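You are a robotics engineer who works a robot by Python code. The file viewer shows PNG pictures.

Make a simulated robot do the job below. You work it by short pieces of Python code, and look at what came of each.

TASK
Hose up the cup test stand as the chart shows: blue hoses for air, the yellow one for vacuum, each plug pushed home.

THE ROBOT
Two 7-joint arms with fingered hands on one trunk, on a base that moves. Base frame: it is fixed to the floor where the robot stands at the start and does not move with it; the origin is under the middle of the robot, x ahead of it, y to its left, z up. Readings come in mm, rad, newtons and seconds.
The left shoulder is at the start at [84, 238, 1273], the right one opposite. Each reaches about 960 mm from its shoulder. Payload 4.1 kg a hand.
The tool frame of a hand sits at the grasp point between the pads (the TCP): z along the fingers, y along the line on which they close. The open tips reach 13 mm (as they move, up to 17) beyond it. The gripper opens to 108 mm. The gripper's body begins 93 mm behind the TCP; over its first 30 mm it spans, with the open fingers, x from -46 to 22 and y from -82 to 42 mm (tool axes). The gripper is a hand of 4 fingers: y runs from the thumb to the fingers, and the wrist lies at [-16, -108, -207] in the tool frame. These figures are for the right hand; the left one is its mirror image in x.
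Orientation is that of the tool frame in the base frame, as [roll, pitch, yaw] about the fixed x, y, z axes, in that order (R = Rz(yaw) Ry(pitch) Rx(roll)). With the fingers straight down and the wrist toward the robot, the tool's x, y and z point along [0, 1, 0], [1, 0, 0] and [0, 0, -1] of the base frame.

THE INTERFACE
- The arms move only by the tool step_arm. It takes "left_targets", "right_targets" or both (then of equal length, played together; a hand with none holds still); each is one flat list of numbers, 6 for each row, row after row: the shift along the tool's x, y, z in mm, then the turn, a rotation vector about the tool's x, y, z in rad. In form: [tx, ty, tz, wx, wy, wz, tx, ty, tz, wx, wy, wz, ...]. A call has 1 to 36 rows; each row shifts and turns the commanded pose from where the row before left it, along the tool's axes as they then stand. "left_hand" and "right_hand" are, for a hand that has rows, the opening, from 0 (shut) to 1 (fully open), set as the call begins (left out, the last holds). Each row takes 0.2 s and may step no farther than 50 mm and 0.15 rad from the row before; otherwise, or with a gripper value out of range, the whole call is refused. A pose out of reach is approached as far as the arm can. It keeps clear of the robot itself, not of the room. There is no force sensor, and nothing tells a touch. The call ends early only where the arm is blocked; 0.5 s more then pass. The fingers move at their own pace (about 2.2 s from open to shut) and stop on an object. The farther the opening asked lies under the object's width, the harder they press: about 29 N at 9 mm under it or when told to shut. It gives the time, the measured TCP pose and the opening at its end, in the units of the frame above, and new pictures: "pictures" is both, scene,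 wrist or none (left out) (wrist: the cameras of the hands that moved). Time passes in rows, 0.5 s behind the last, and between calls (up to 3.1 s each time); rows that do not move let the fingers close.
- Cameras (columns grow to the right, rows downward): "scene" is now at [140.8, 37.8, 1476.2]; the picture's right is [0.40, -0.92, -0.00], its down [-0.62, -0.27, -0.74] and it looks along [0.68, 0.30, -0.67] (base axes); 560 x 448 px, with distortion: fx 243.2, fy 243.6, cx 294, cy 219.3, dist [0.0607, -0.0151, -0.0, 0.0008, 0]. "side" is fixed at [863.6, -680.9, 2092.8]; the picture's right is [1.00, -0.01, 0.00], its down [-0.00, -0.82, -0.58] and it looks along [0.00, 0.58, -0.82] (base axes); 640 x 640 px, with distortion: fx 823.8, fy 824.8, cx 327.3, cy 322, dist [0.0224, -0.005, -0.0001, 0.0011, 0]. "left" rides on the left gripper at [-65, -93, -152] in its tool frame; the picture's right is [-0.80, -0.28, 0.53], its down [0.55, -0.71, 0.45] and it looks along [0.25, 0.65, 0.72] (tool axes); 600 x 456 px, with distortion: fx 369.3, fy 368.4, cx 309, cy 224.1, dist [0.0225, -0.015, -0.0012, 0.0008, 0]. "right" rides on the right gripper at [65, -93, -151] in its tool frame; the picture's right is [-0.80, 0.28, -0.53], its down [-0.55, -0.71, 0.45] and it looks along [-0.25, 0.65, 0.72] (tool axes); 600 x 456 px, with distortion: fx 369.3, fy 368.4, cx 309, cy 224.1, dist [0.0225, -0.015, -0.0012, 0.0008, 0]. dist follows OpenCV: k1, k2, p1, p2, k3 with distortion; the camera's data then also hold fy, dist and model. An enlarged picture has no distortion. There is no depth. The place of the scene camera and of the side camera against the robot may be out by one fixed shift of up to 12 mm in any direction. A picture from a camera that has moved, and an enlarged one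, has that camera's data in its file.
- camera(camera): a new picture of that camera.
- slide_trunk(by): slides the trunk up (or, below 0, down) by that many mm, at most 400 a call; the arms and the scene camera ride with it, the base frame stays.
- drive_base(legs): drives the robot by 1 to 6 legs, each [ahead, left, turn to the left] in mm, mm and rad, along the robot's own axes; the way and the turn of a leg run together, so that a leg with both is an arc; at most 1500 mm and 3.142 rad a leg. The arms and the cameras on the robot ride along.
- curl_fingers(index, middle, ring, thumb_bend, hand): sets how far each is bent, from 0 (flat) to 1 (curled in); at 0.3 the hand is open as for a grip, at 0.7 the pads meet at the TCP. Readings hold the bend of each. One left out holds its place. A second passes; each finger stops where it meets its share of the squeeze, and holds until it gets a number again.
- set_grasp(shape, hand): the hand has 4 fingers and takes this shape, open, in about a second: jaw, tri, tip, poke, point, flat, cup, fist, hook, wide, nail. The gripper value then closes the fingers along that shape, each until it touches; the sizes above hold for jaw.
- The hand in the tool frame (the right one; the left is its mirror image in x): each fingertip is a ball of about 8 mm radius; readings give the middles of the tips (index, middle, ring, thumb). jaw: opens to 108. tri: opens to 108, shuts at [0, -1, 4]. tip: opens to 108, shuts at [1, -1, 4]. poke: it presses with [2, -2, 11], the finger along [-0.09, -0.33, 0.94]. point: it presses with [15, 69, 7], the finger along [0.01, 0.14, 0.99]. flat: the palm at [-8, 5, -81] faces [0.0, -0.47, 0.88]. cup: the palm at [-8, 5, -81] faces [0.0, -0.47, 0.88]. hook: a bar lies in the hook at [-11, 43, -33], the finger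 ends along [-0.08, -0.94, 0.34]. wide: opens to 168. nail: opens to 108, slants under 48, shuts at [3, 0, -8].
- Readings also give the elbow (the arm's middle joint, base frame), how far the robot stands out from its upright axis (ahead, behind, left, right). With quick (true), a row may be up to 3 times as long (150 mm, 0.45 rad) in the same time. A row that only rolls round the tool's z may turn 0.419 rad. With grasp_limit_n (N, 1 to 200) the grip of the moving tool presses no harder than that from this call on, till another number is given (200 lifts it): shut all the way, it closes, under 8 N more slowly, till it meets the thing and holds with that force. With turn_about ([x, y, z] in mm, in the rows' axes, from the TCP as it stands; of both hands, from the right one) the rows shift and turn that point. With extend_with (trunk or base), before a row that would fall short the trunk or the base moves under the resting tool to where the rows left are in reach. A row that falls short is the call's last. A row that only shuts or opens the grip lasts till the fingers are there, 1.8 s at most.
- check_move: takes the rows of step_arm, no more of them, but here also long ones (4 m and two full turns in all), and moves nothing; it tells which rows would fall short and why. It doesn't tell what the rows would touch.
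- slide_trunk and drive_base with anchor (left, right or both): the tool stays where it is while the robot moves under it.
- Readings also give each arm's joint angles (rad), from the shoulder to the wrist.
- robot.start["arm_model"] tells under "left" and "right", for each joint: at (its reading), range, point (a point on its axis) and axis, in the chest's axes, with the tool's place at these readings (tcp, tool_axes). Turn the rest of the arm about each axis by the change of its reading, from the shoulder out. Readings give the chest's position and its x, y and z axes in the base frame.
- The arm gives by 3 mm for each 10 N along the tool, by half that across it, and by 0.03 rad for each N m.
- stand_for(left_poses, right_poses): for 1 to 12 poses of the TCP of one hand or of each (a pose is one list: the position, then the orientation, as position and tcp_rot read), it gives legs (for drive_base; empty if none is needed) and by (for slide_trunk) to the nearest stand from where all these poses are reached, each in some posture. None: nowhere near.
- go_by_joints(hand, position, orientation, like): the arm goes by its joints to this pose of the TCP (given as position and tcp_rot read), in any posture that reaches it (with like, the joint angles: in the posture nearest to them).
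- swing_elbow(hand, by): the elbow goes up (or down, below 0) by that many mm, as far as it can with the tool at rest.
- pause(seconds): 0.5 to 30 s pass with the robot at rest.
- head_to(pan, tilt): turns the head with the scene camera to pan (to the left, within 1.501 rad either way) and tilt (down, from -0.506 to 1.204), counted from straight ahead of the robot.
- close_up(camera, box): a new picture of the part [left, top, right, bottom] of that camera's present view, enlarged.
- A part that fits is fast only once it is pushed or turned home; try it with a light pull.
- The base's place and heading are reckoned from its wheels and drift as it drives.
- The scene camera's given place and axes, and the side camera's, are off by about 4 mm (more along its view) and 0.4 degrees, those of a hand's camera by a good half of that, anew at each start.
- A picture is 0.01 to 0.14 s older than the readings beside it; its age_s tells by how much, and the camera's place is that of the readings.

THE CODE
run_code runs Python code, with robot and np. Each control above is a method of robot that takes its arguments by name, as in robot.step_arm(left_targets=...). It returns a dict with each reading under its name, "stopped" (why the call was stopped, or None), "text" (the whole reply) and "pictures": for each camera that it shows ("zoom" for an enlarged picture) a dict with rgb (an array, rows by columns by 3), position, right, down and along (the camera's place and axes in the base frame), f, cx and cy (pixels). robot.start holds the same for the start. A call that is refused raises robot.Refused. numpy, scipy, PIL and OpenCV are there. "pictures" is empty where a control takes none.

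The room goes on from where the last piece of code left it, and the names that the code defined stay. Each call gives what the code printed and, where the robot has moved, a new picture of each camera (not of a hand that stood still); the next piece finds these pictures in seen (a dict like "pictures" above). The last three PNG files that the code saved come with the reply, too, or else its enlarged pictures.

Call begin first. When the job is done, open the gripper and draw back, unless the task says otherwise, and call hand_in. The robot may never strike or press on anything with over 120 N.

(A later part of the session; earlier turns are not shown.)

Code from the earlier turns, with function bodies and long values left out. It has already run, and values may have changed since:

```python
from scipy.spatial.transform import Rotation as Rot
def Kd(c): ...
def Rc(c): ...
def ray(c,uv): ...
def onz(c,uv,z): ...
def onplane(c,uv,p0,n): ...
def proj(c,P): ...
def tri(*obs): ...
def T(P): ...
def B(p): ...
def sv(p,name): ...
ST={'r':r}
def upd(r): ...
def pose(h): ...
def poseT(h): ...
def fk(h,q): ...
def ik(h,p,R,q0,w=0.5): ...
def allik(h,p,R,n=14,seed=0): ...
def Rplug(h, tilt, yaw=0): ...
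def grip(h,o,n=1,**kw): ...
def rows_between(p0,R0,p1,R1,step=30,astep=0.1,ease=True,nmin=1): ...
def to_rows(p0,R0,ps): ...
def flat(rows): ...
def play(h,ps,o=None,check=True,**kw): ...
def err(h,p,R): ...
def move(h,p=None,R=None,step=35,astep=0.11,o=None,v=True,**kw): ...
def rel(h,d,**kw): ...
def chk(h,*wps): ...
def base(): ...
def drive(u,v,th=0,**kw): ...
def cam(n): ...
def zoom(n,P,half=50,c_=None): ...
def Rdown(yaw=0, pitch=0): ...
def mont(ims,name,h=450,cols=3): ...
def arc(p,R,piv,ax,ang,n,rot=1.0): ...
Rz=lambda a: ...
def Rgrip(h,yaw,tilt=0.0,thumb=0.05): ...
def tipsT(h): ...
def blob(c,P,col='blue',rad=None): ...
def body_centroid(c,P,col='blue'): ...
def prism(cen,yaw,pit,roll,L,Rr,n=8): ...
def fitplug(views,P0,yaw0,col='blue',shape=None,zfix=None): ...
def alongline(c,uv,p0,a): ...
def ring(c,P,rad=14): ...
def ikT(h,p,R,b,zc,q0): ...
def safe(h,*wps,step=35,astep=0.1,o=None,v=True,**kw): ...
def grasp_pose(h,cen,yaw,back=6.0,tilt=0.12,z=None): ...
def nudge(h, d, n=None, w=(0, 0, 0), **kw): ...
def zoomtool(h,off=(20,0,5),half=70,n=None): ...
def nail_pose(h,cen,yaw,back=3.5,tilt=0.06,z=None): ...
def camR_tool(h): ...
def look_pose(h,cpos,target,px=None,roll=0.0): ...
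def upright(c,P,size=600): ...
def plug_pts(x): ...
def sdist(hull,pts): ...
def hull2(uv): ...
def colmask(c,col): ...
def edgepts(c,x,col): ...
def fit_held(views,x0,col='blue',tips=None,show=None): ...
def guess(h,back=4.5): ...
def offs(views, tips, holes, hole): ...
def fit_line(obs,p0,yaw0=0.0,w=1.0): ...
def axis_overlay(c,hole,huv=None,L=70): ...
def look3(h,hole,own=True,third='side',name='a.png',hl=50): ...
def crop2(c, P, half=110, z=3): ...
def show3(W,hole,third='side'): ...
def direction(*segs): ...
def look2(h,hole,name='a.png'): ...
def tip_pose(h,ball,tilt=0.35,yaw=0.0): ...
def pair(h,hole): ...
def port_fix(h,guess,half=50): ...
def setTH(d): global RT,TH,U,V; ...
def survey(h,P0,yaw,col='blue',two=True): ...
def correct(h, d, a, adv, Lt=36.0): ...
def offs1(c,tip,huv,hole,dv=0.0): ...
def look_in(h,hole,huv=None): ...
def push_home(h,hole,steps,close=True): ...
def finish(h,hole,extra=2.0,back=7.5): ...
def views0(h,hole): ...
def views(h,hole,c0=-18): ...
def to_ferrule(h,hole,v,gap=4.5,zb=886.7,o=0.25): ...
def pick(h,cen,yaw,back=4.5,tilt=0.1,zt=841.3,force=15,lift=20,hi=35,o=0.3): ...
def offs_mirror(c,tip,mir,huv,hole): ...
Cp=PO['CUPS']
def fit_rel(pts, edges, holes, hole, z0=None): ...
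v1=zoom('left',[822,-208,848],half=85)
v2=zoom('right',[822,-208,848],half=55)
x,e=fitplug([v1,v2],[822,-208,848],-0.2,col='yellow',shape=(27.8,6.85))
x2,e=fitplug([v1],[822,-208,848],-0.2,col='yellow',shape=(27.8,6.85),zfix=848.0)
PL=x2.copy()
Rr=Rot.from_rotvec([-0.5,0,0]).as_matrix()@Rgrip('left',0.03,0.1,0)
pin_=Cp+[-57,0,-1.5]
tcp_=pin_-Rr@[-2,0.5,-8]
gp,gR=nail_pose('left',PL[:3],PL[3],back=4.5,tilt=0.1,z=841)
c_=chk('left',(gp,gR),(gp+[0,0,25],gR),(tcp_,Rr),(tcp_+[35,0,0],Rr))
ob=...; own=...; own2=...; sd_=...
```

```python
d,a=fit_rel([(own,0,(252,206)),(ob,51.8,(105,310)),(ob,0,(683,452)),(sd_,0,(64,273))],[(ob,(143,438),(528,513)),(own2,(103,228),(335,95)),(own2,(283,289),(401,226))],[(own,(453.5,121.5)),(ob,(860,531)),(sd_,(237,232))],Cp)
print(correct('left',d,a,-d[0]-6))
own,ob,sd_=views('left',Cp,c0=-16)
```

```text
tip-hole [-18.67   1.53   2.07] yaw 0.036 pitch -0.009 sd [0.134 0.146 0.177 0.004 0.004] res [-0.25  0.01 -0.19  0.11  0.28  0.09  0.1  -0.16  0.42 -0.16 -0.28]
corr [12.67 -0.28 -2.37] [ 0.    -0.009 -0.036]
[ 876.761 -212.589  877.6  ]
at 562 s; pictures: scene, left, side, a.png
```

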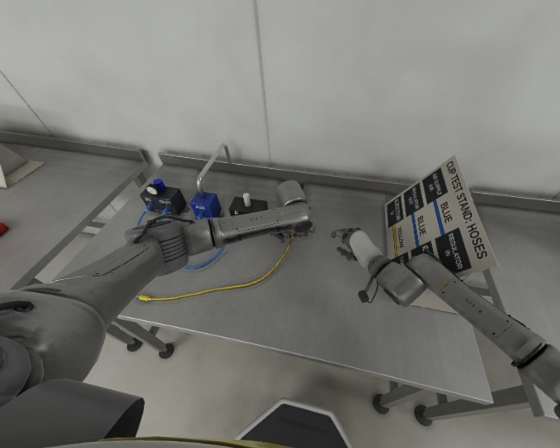

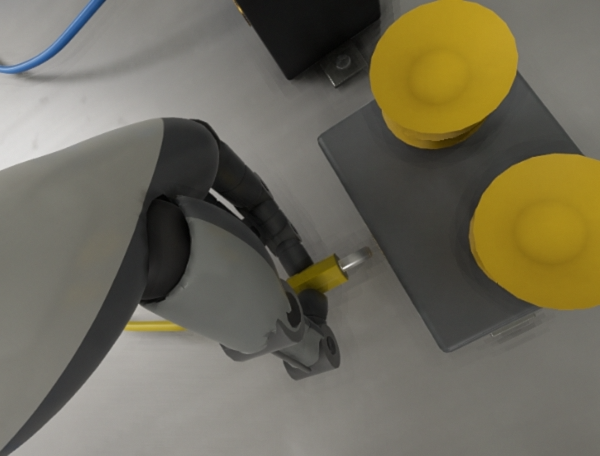

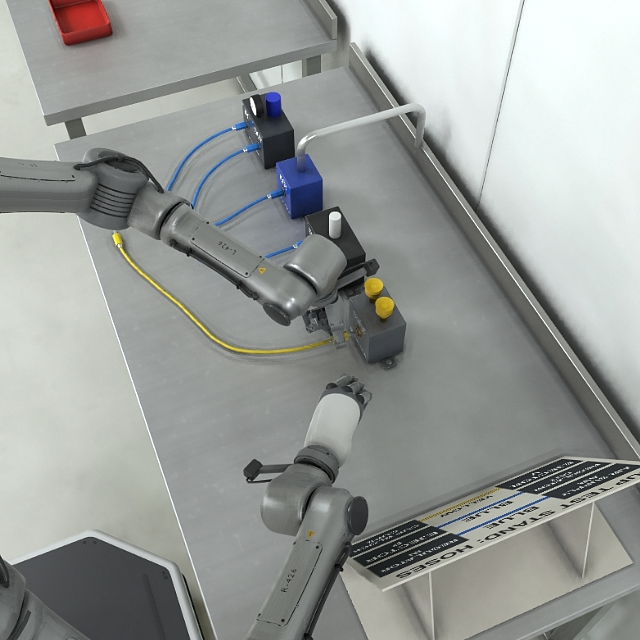

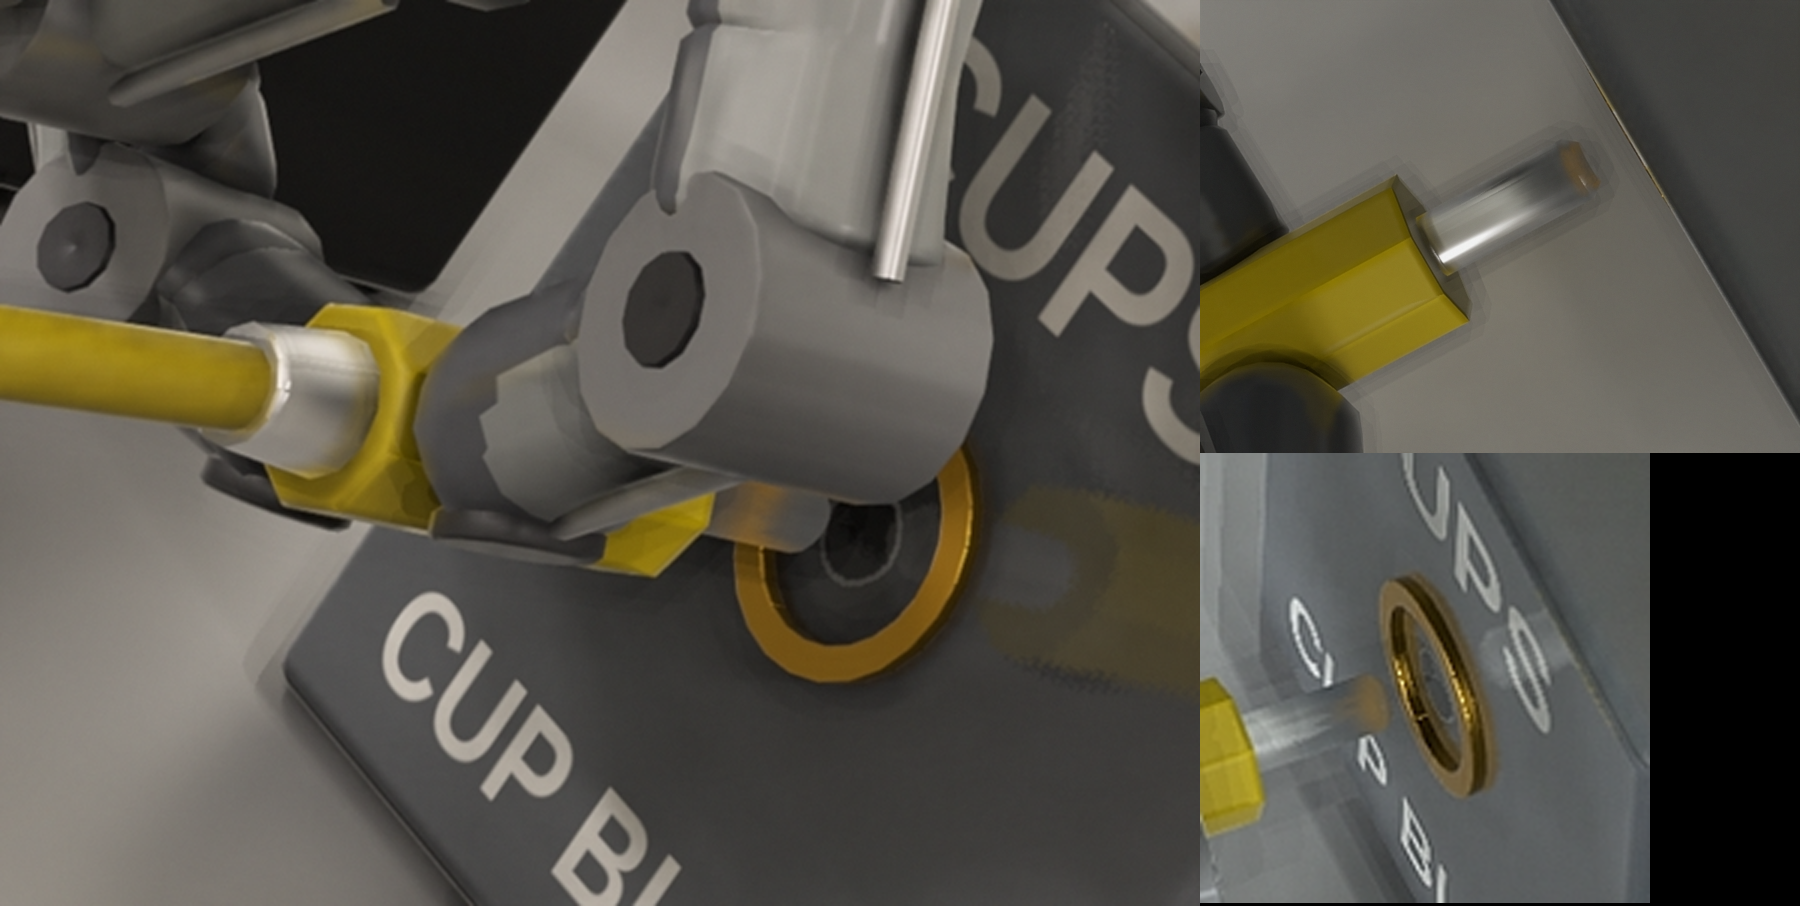

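```python
d,a=fit_rel([(ob,51.8,(244,382)),(ob,0,(804,513)),(sd_,0,(183,247))],[(ob,(285,505),(655,575)),(own,(0,288),(197,176)),(own,(137,391),(269,319))],[(ob,(861,534)),(sd_,(237,232))],Cp)
HUV=(np.array((861,534))-proj(ob,B(Cp))[0])/ob['f']
print(nudge('left',[-d[0]-2.5,-d[1],-d[2]],n=2))
print(nudge('left',[6.5,0,0],n=4))
own,ob,sd_=views('left',Cp,c0=-22); print(ST['r']['left_finger_gap'])
```

```text
tip-hole [-5.96  0.44  0.42] yaw 0.003 pitch 0.009 sd [0.24  0.259 0.231 0.005 0.004] res [-0.12  0.08  0.17 -0.01 -0.06 -0.07  0.28 -0.15 -0.13]
[ 879.426 -213.251  878.6  ]
[ 886.667 -213.03   878.3  ]
10.8
at 565 s; pictures: scene, left, side, a.png
```

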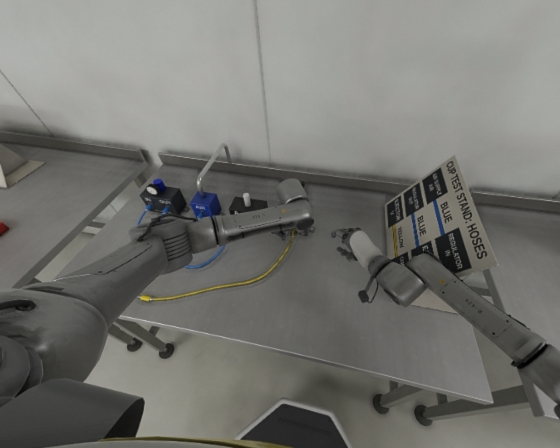

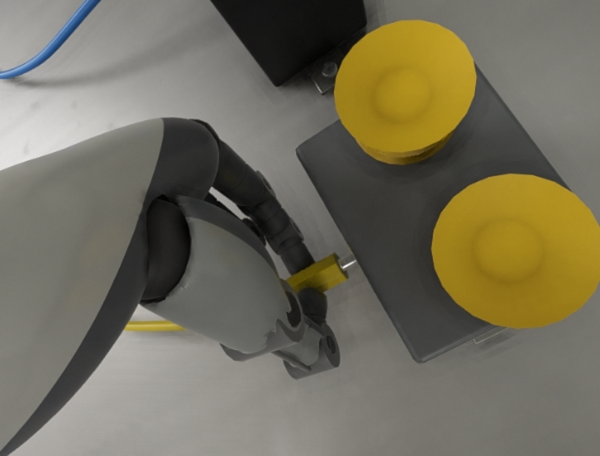

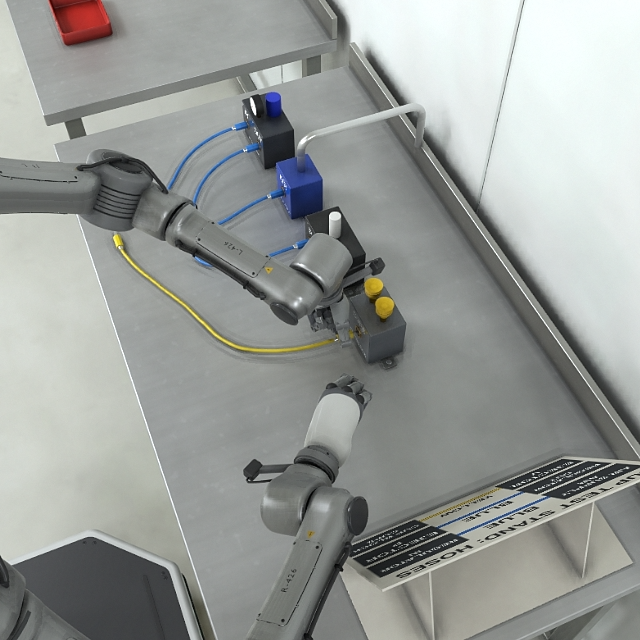

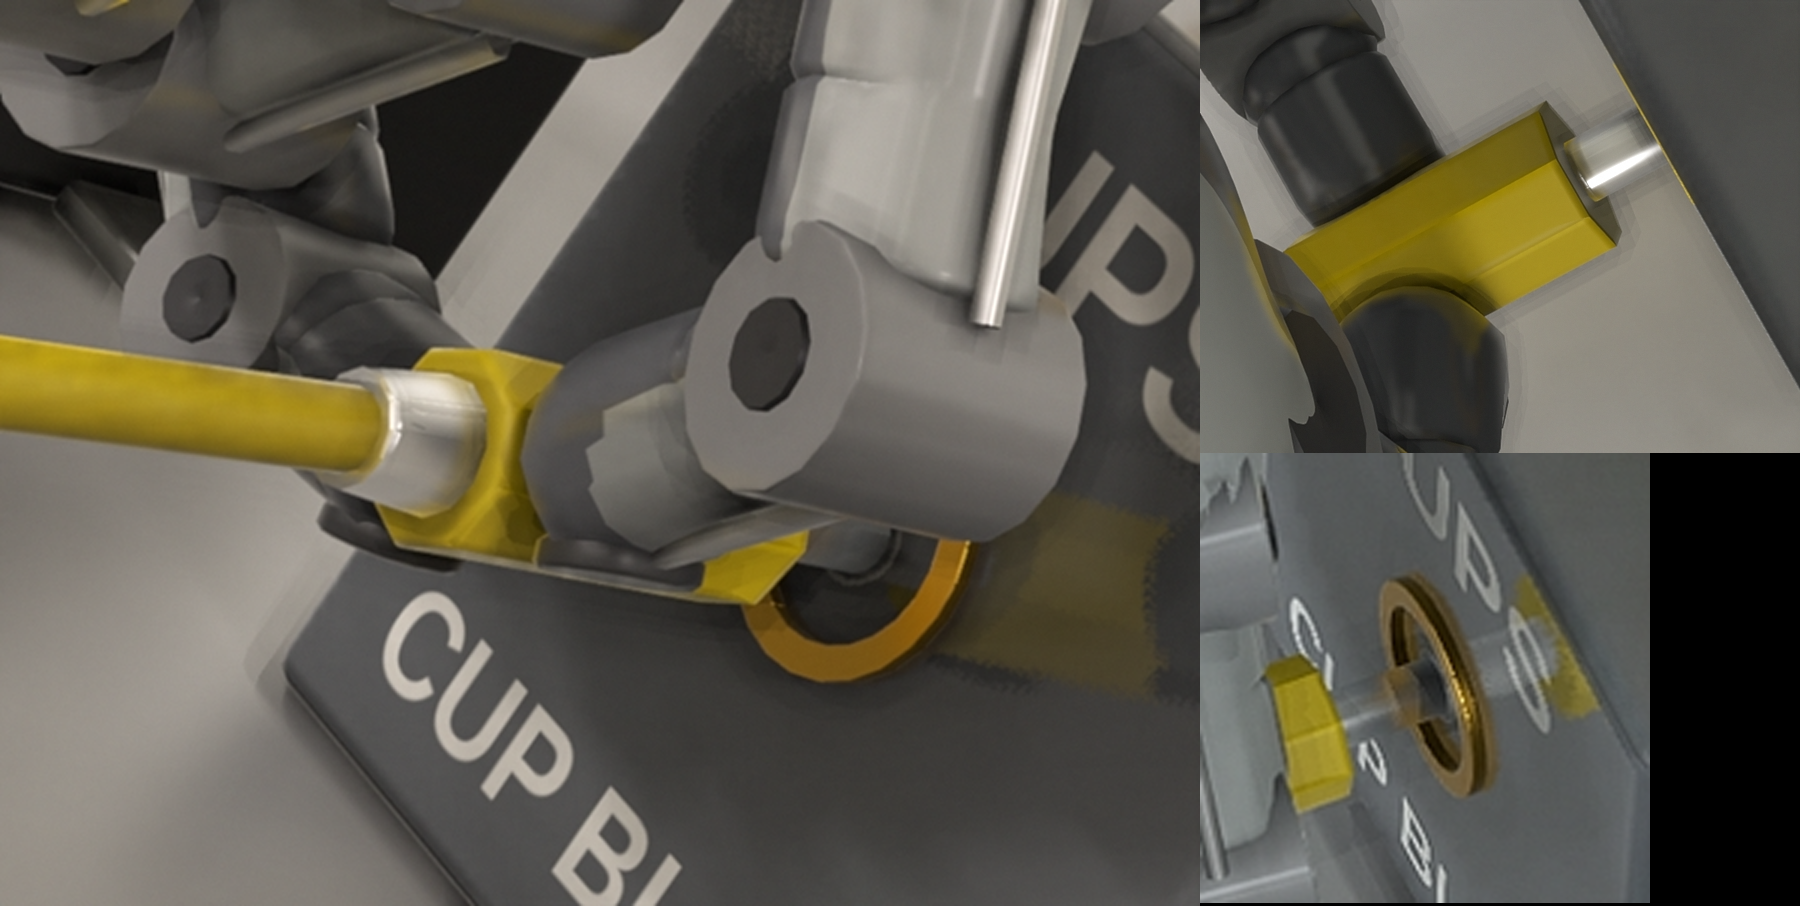

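```python
a=direction((ob,(355,424),(861,534)),(own,(86,248),(345,101)),(own,(287,315),(416,245)))
print(nudge('left',[2,a[1]*30*0.8,a[2]*30*0.8],n=2))
print(nudge('left',[6,0,0],n=4))
own,ob,sd_=views('left',Cp,c0=-22); print(ST['r']['left_finger_gap'],tipsT('left')[[0,3]].mean(0))
```

```text
dir yaw -0.008 pitch 0.021
[ 887.014 -215.165  877.7  ]
[ 893.131 -213.553  878.5  ]
10.2 [ 894.883 -208.056  885.823]
at 567 s; pictures: scene, left, side, a.png
```

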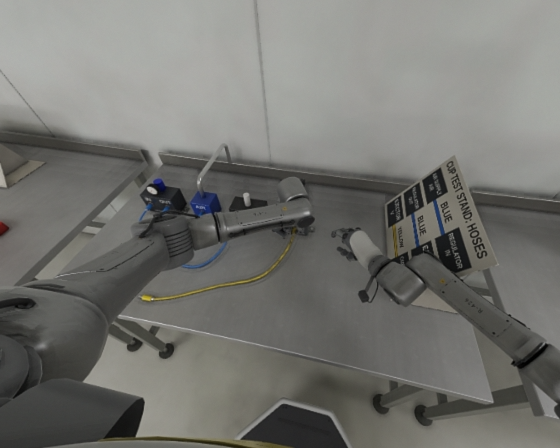

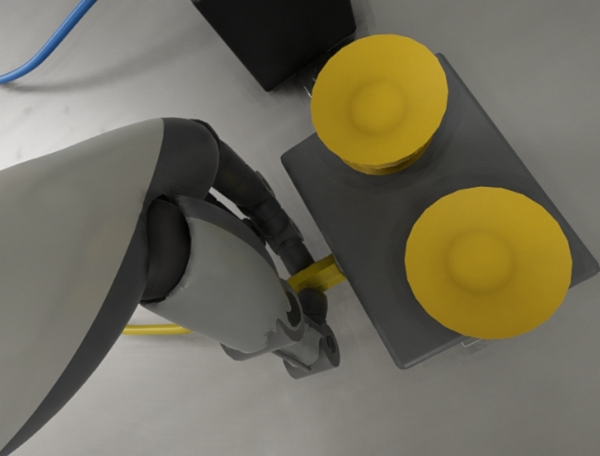

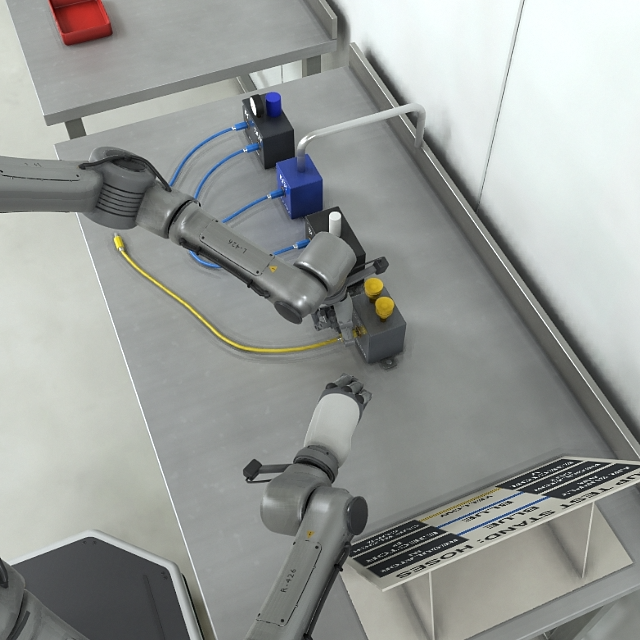

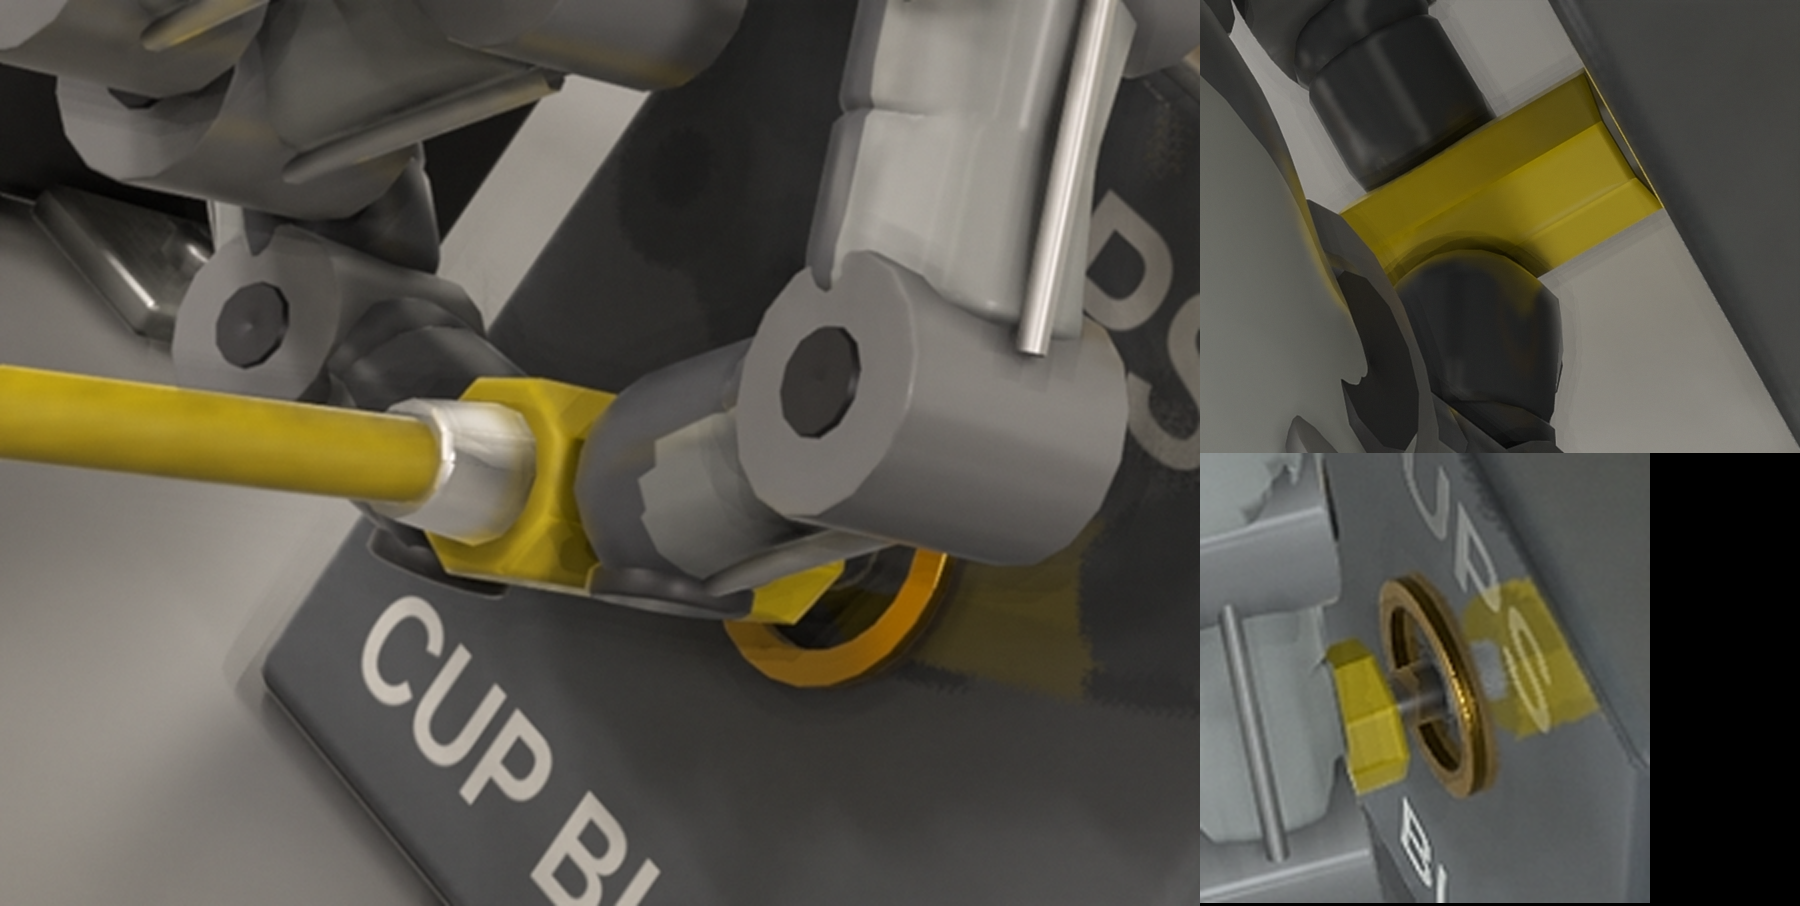

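```python
def stage_tip(h,hole,v,o=0.3,back=(-14,0,32)):
    r=grip(h,o); nudge(h,back,n=5)
    tp_,tR=tip_pose(h,[hole[0]-62,v,945],tilt=0.25)
    r=safe(h,(tp_,tR),step=12,astep=0.07,v=False)
    r=upd(robot.set_grasp(shape='tip',hand=h)); r=grip(h,0.27)
    tp_,tR=tip_pose(h,[hole[0]-56,v,912],tilt=0.25)
    r=safe(h,(tp_,tR),step=12,v=False)
    oth='left' if h=='right' else 'right'
    own=zoom(h,hole+[-22,0,0],half=62); ob=zoom(oth,hole+[-22,0,0],half=50)
    sv(np.hstack([own['rgb'],ob['rgb']]),'a.png'); return own,ob
own,ob=stage_tip('left',Cp,-208.5,back=(-14,12,30))
print(ring(own,Cp)[0] if False else '',ST['r']['left_joint angles'])
```

```text
[0.906, 0.389, -1.332, 1.452, 0.564, -1.916, 2.878]
at 578 s; pictures: scene, left, side, a.png
```

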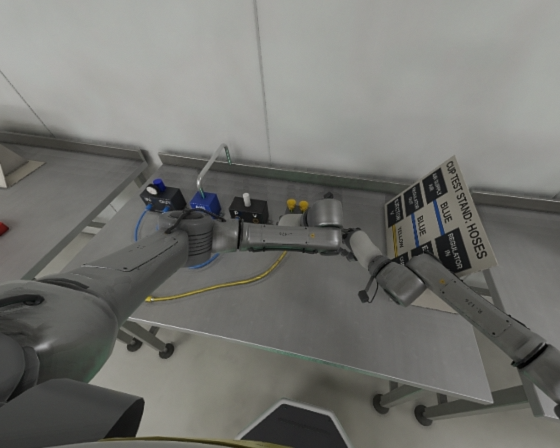

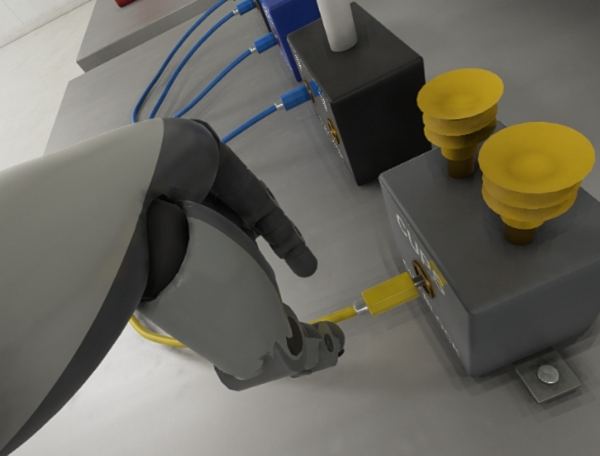

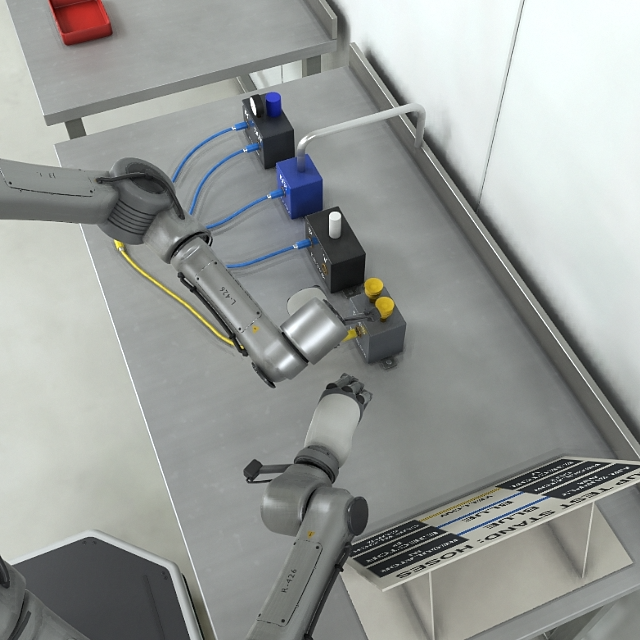

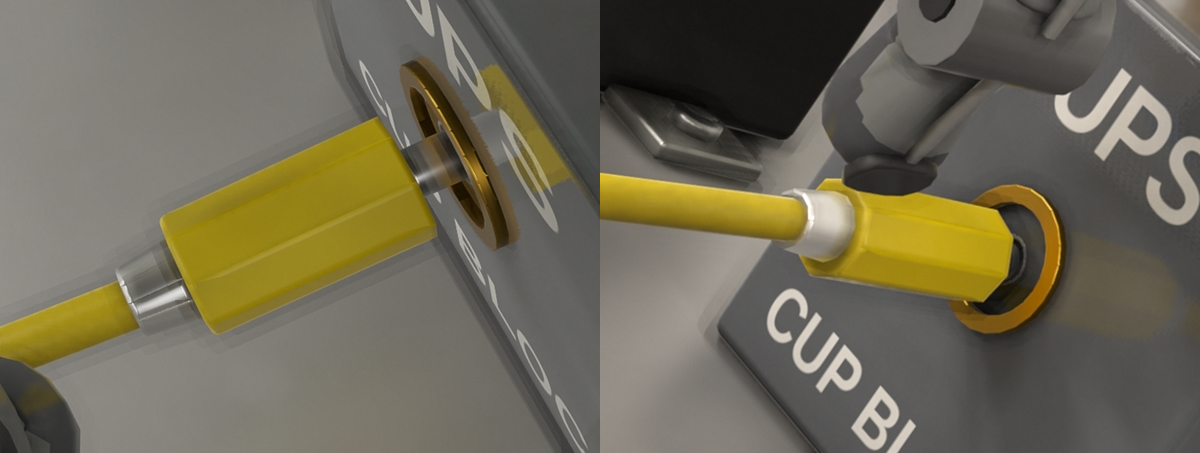

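```python
import inspect
d=offs([own,ob],[(127,300),(192,218)],[(462,152),(406,259)],Cp)
print(d)
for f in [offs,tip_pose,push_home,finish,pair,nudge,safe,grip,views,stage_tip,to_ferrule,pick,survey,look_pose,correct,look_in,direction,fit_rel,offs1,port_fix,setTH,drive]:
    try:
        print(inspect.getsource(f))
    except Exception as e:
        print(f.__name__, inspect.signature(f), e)
print(poseT('left'),poseT('right'))
```

```text
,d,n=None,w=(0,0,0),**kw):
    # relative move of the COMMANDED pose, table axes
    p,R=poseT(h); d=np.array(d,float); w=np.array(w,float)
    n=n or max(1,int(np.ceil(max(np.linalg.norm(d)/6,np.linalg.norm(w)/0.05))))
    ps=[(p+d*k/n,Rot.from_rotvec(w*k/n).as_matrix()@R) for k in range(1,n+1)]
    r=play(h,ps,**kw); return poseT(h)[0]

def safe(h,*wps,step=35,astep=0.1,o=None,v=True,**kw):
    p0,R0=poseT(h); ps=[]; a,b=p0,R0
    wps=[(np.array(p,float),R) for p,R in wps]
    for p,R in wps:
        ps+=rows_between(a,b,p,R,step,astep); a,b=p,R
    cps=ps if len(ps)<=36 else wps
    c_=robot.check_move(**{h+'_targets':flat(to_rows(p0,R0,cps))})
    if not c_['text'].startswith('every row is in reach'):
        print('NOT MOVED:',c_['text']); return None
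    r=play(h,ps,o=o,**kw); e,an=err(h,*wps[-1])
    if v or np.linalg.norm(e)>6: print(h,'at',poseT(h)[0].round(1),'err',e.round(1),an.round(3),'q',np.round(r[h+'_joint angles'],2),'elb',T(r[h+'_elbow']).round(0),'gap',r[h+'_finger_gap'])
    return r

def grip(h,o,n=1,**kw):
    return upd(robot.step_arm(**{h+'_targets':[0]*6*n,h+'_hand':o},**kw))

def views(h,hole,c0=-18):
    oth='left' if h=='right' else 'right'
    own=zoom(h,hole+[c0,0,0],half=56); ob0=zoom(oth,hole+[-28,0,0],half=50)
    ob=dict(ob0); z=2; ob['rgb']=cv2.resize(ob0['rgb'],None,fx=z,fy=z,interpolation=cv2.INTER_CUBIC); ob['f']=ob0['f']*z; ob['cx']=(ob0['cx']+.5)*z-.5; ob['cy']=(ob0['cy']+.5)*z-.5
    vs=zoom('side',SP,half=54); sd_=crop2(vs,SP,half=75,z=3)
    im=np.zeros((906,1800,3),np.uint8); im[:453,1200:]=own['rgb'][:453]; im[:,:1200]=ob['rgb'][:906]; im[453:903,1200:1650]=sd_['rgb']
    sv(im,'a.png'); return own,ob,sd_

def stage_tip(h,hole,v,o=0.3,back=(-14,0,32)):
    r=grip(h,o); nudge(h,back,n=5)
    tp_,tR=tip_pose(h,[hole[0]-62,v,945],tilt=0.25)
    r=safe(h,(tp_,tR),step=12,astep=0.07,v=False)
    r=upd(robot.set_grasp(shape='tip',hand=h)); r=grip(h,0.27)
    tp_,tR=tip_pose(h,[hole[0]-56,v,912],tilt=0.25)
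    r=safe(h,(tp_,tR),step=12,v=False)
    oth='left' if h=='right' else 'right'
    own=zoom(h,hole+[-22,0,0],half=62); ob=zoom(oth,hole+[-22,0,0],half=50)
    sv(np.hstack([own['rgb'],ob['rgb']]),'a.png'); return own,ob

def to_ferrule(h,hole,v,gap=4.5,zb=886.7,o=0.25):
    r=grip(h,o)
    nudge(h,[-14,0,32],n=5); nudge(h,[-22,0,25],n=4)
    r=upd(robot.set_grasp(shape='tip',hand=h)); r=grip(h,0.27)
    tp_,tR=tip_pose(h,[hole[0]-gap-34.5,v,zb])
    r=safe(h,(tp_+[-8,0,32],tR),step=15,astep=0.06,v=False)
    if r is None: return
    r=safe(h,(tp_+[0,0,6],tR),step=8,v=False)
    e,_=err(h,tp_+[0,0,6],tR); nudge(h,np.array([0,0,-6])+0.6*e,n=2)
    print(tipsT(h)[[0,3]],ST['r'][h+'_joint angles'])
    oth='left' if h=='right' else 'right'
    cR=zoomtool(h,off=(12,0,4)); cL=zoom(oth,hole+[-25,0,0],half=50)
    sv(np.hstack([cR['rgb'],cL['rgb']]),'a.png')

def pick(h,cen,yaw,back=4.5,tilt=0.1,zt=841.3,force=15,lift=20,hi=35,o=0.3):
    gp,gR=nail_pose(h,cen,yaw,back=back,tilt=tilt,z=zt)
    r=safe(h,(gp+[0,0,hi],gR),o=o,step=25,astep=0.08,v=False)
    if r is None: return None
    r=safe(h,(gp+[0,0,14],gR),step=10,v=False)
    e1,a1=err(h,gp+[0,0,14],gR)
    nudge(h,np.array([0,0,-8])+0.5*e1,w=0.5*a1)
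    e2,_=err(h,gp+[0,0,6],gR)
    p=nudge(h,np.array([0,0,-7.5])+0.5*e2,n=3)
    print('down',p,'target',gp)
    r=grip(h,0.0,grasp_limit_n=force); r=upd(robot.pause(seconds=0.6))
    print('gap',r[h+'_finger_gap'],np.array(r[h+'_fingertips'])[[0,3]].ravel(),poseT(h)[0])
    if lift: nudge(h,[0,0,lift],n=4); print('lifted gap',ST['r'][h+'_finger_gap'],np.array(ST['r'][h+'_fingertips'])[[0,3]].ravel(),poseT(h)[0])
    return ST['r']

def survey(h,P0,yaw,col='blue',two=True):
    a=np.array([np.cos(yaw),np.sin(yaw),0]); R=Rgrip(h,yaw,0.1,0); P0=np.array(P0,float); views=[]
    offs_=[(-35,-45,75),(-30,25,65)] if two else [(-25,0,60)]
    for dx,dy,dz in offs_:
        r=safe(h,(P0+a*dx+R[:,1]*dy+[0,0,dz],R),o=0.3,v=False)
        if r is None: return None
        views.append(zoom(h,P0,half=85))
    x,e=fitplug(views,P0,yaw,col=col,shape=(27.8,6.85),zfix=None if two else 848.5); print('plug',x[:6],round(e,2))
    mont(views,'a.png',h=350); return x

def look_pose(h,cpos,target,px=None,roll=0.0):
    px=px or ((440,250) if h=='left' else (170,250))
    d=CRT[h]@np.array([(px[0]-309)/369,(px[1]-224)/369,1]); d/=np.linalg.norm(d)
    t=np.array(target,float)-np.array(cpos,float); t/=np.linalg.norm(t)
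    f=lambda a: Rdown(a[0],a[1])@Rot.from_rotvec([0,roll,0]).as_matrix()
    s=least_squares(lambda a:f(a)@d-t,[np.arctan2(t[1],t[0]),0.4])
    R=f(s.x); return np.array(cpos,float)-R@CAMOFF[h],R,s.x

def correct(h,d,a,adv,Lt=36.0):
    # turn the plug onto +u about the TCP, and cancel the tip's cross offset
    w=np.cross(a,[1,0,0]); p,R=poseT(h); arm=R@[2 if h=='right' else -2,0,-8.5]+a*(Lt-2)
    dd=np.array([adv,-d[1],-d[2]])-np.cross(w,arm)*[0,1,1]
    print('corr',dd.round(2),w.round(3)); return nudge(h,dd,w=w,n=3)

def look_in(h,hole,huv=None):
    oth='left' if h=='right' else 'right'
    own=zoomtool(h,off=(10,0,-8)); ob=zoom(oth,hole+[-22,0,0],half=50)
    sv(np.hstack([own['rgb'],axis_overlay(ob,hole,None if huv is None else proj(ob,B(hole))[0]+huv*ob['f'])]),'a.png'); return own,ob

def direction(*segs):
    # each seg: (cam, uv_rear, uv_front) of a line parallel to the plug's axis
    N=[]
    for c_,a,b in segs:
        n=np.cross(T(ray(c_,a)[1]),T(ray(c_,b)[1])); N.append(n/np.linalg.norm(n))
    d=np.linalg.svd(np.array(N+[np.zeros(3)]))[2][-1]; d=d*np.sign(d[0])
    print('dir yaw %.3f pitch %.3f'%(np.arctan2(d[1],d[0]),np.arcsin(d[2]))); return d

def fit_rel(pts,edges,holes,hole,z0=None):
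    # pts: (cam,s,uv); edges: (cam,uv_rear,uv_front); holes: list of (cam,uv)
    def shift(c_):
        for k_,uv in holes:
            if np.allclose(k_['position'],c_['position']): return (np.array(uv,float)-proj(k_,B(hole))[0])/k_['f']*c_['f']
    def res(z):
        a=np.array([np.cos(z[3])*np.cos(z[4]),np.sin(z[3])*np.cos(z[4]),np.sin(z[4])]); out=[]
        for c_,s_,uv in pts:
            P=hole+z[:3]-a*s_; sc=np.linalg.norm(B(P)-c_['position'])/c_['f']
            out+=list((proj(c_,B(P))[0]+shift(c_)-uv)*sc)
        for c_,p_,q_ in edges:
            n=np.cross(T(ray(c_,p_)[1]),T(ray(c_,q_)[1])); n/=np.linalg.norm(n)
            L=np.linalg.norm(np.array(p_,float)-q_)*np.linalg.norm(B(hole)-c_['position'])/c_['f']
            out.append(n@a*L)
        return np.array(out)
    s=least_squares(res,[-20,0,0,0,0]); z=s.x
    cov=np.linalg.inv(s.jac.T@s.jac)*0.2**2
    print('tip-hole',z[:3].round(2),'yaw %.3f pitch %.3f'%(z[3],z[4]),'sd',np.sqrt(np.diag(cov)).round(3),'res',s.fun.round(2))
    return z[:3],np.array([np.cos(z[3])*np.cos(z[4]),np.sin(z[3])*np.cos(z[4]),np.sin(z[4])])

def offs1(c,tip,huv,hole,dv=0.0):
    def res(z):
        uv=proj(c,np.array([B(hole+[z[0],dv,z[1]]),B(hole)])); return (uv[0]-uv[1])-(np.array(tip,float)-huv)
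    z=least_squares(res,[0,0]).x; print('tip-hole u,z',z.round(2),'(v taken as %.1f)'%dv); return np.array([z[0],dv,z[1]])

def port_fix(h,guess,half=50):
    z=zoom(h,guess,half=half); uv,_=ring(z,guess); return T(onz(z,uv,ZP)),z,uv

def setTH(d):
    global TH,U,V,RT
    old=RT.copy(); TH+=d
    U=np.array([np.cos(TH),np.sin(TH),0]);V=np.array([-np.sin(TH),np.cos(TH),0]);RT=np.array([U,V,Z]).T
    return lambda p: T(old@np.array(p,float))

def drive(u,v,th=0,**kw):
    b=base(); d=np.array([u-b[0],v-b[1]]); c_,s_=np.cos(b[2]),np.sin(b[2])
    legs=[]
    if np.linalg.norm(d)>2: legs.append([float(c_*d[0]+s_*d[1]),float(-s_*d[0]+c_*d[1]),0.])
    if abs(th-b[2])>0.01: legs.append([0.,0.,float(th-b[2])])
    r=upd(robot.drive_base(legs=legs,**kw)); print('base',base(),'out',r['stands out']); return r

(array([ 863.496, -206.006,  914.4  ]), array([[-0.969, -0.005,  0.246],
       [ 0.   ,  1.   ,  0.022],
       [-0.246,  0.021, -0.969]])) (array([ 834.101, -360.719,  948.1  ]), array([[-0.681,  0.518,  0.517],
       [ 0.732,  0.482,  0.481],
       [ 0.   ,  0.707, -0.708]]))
at 578 s; pictures: none, as the robot has not moved
```

```python
print(d)
sv(np.hstack([own['rgb'],ob['rgb']]),'a.png')
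```

```text
[-41.308   0.154  -1.369]
at 578 s; pictures: a.png
```

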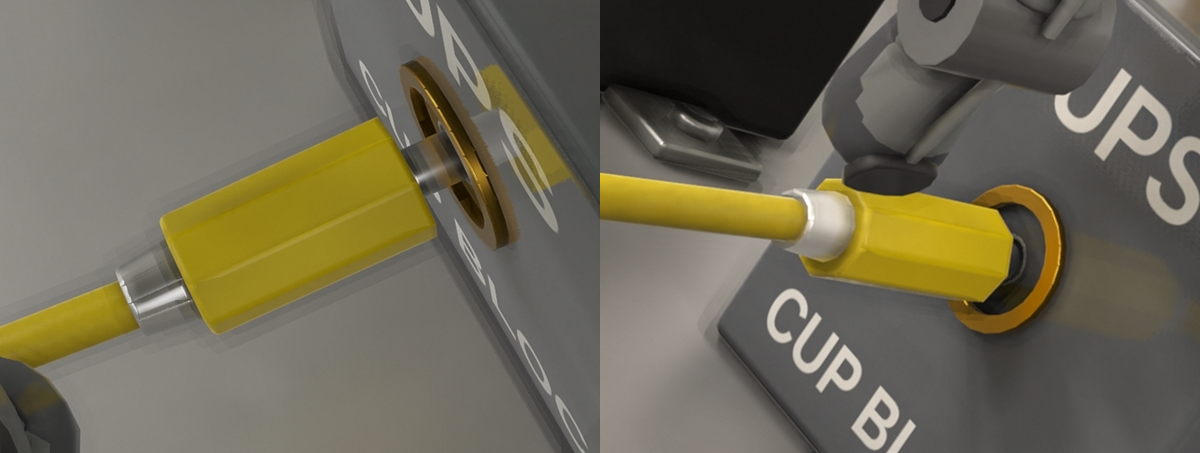

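```python
tp_,tR=tip_pose('left',[Cp[0]+d[0]+0.5,-208.5+d[1],886.5+d[2]-0.7],tilt=0.25)
r=safe('left',(tp_+[-4,0,14],tR),step=8,v=False)
r=safe('left',(tp_+[0,0,5],tR),step=6,v=False)
e,_=err('left',tp_+[0,0,5],tR); print(e); nudge('left',np.array([0,0,-5])+0.6*e,n=2)
print(tipsT('left')[[0,3]],poseT('left')[0],tp_)
i0=pair('left',Cp)
r=grip('left',0.0,grasp_limit_n=16); r=upd(robot.pause(seconds=0.5))
print(r['left_finger_gap'],np.array(r['left_fingertips'])[[0,3]].ravel())
i1=pair('left',Cp)
sv(np.hstack([i0,i1]),'a.png')
```

```text
[-1.378  1.053  0.801]
[[ 880.659 -184.36   885.867]
 [ 880.158 -230.065  885.529]] [ 879.775 -206.929  889.   ] [ 878.785 -207.92   887.901]
3.3 [ -3.4   7.5   4.8  -1.9 -11.    3.4]
at 583 s; pictures: scene, left, side, a.png
```

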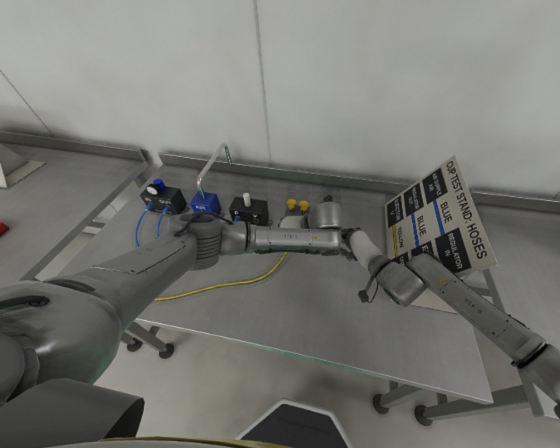

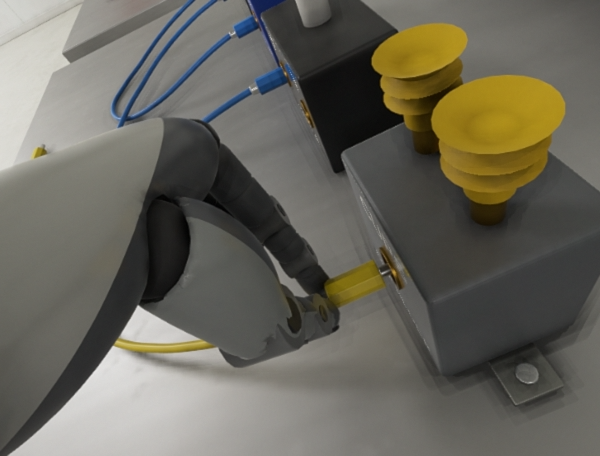

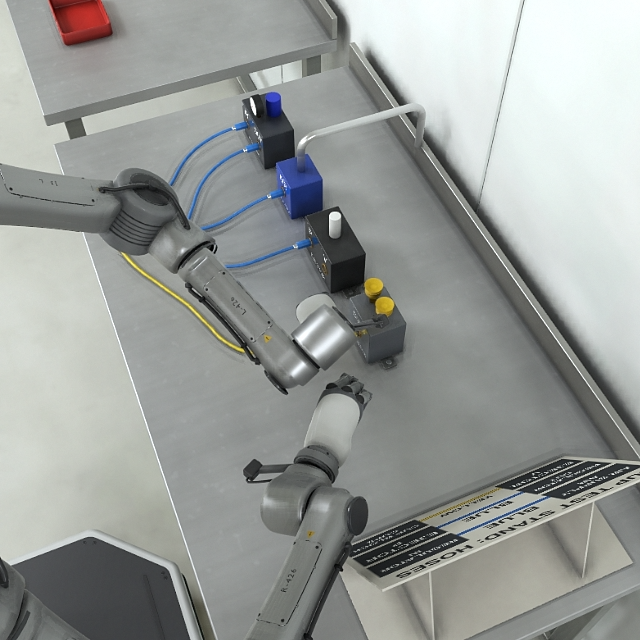

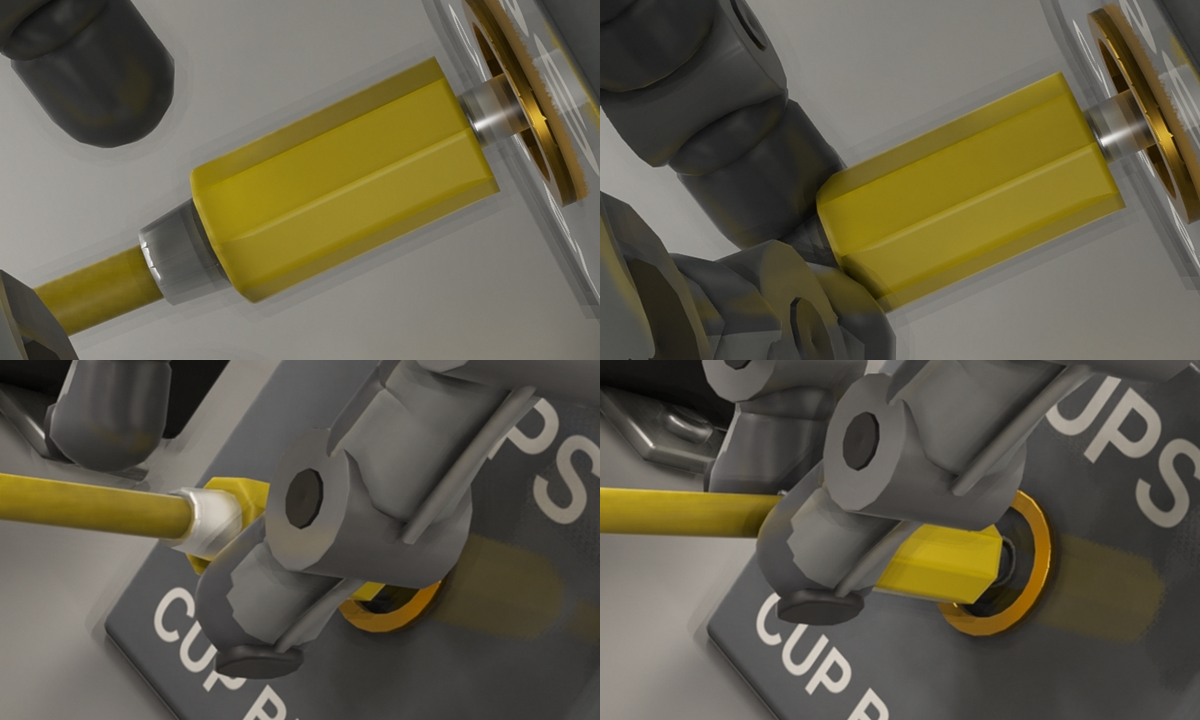

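```python
nudge('left',[0.5,-d[1],-d[2]*0.6],n=2)
push_home('left',Cp,[5,4],close=False)
```

```text
3.3 [ -3.4   7.5   4.8  -1.9 -11.    3.4] [ 879.833 -206.076  889.1  ]
5 [ 879.742 -206.035  888.4  ] 3.3 [ -3.4   7.5   4.8  -1.9 -11.    3.4]
4 [ 885.287 -204.712  887.8  ] 3.3 [ -3.1   7.4   5.1  -1.9 -11.    3.4]
at 587 s; pictures: scene, left, side, a.png
```

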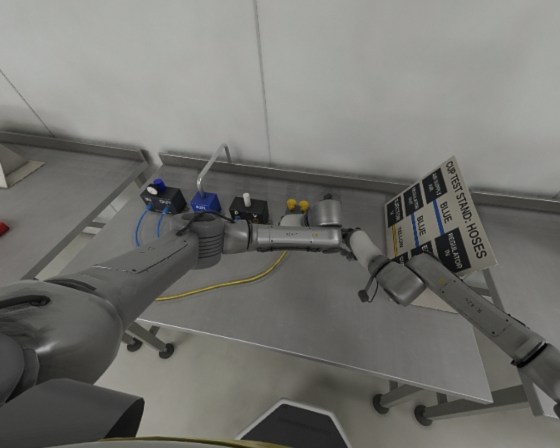

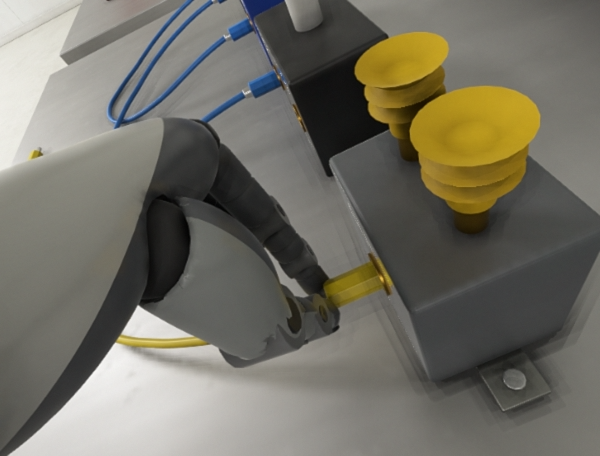

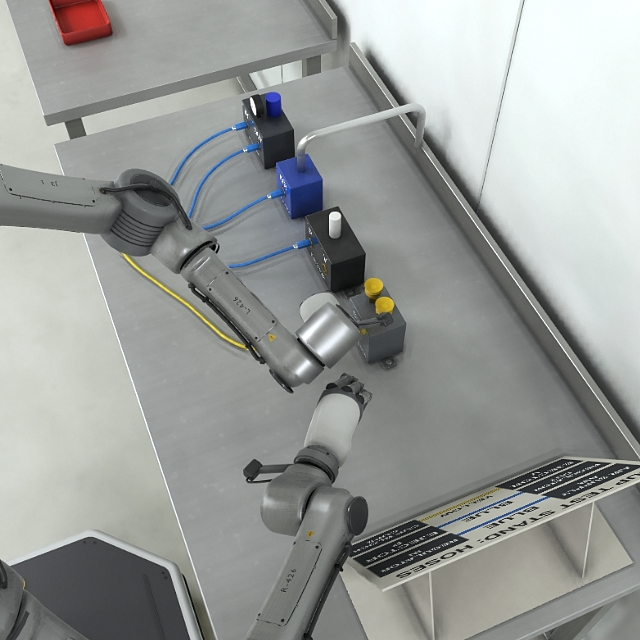

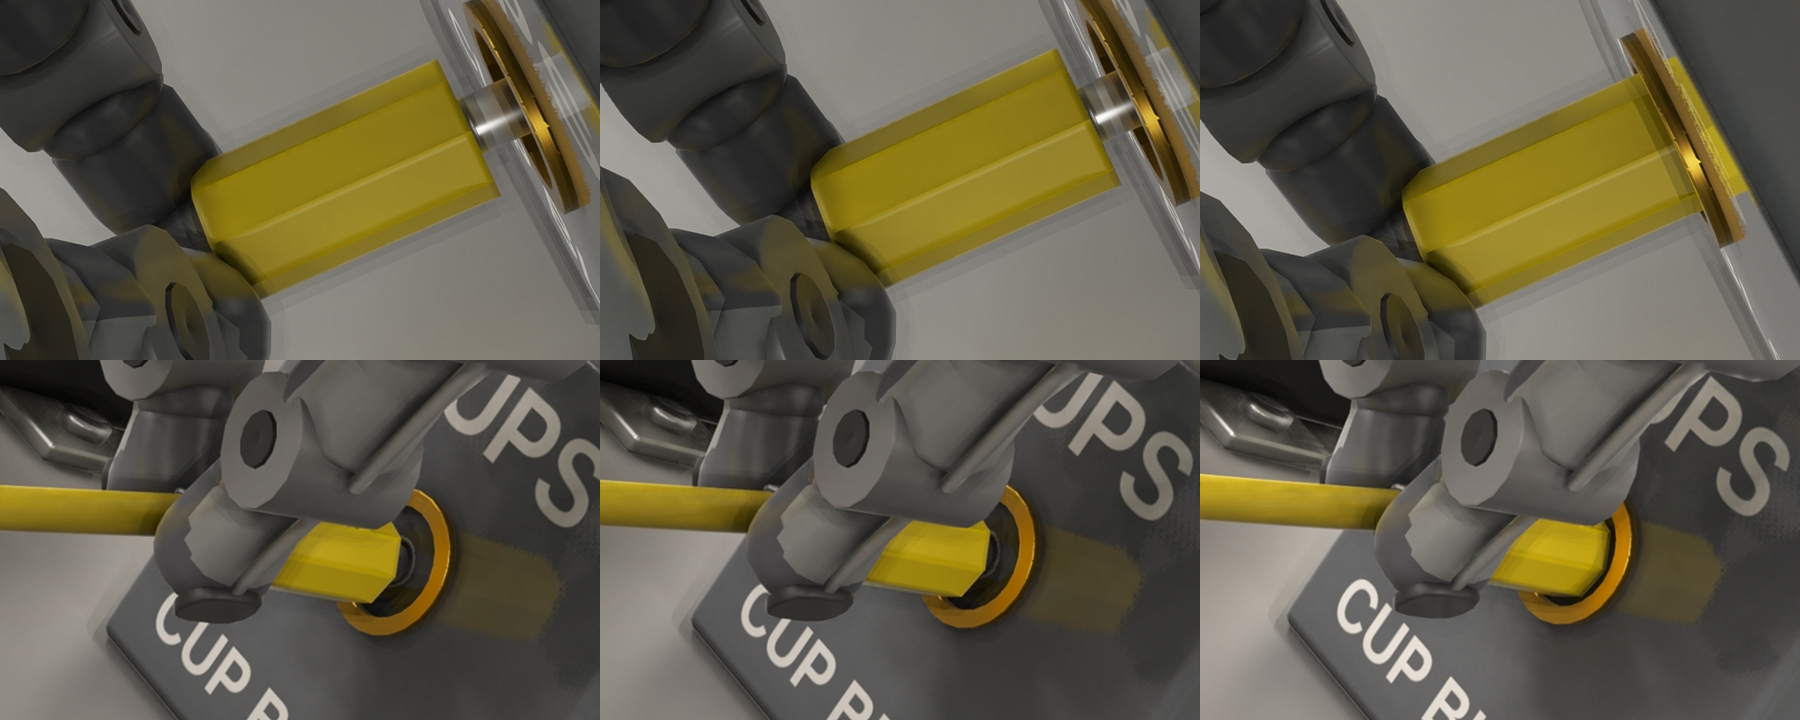

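```python
finish('left',Cp,extra=2,back=7.5)
```

```text
[ 885.552 -204.613  887.9  ]
[ 883.077 -205.465  888.9  ]
at 593 s; pictures: scene, left, side, a.png
```

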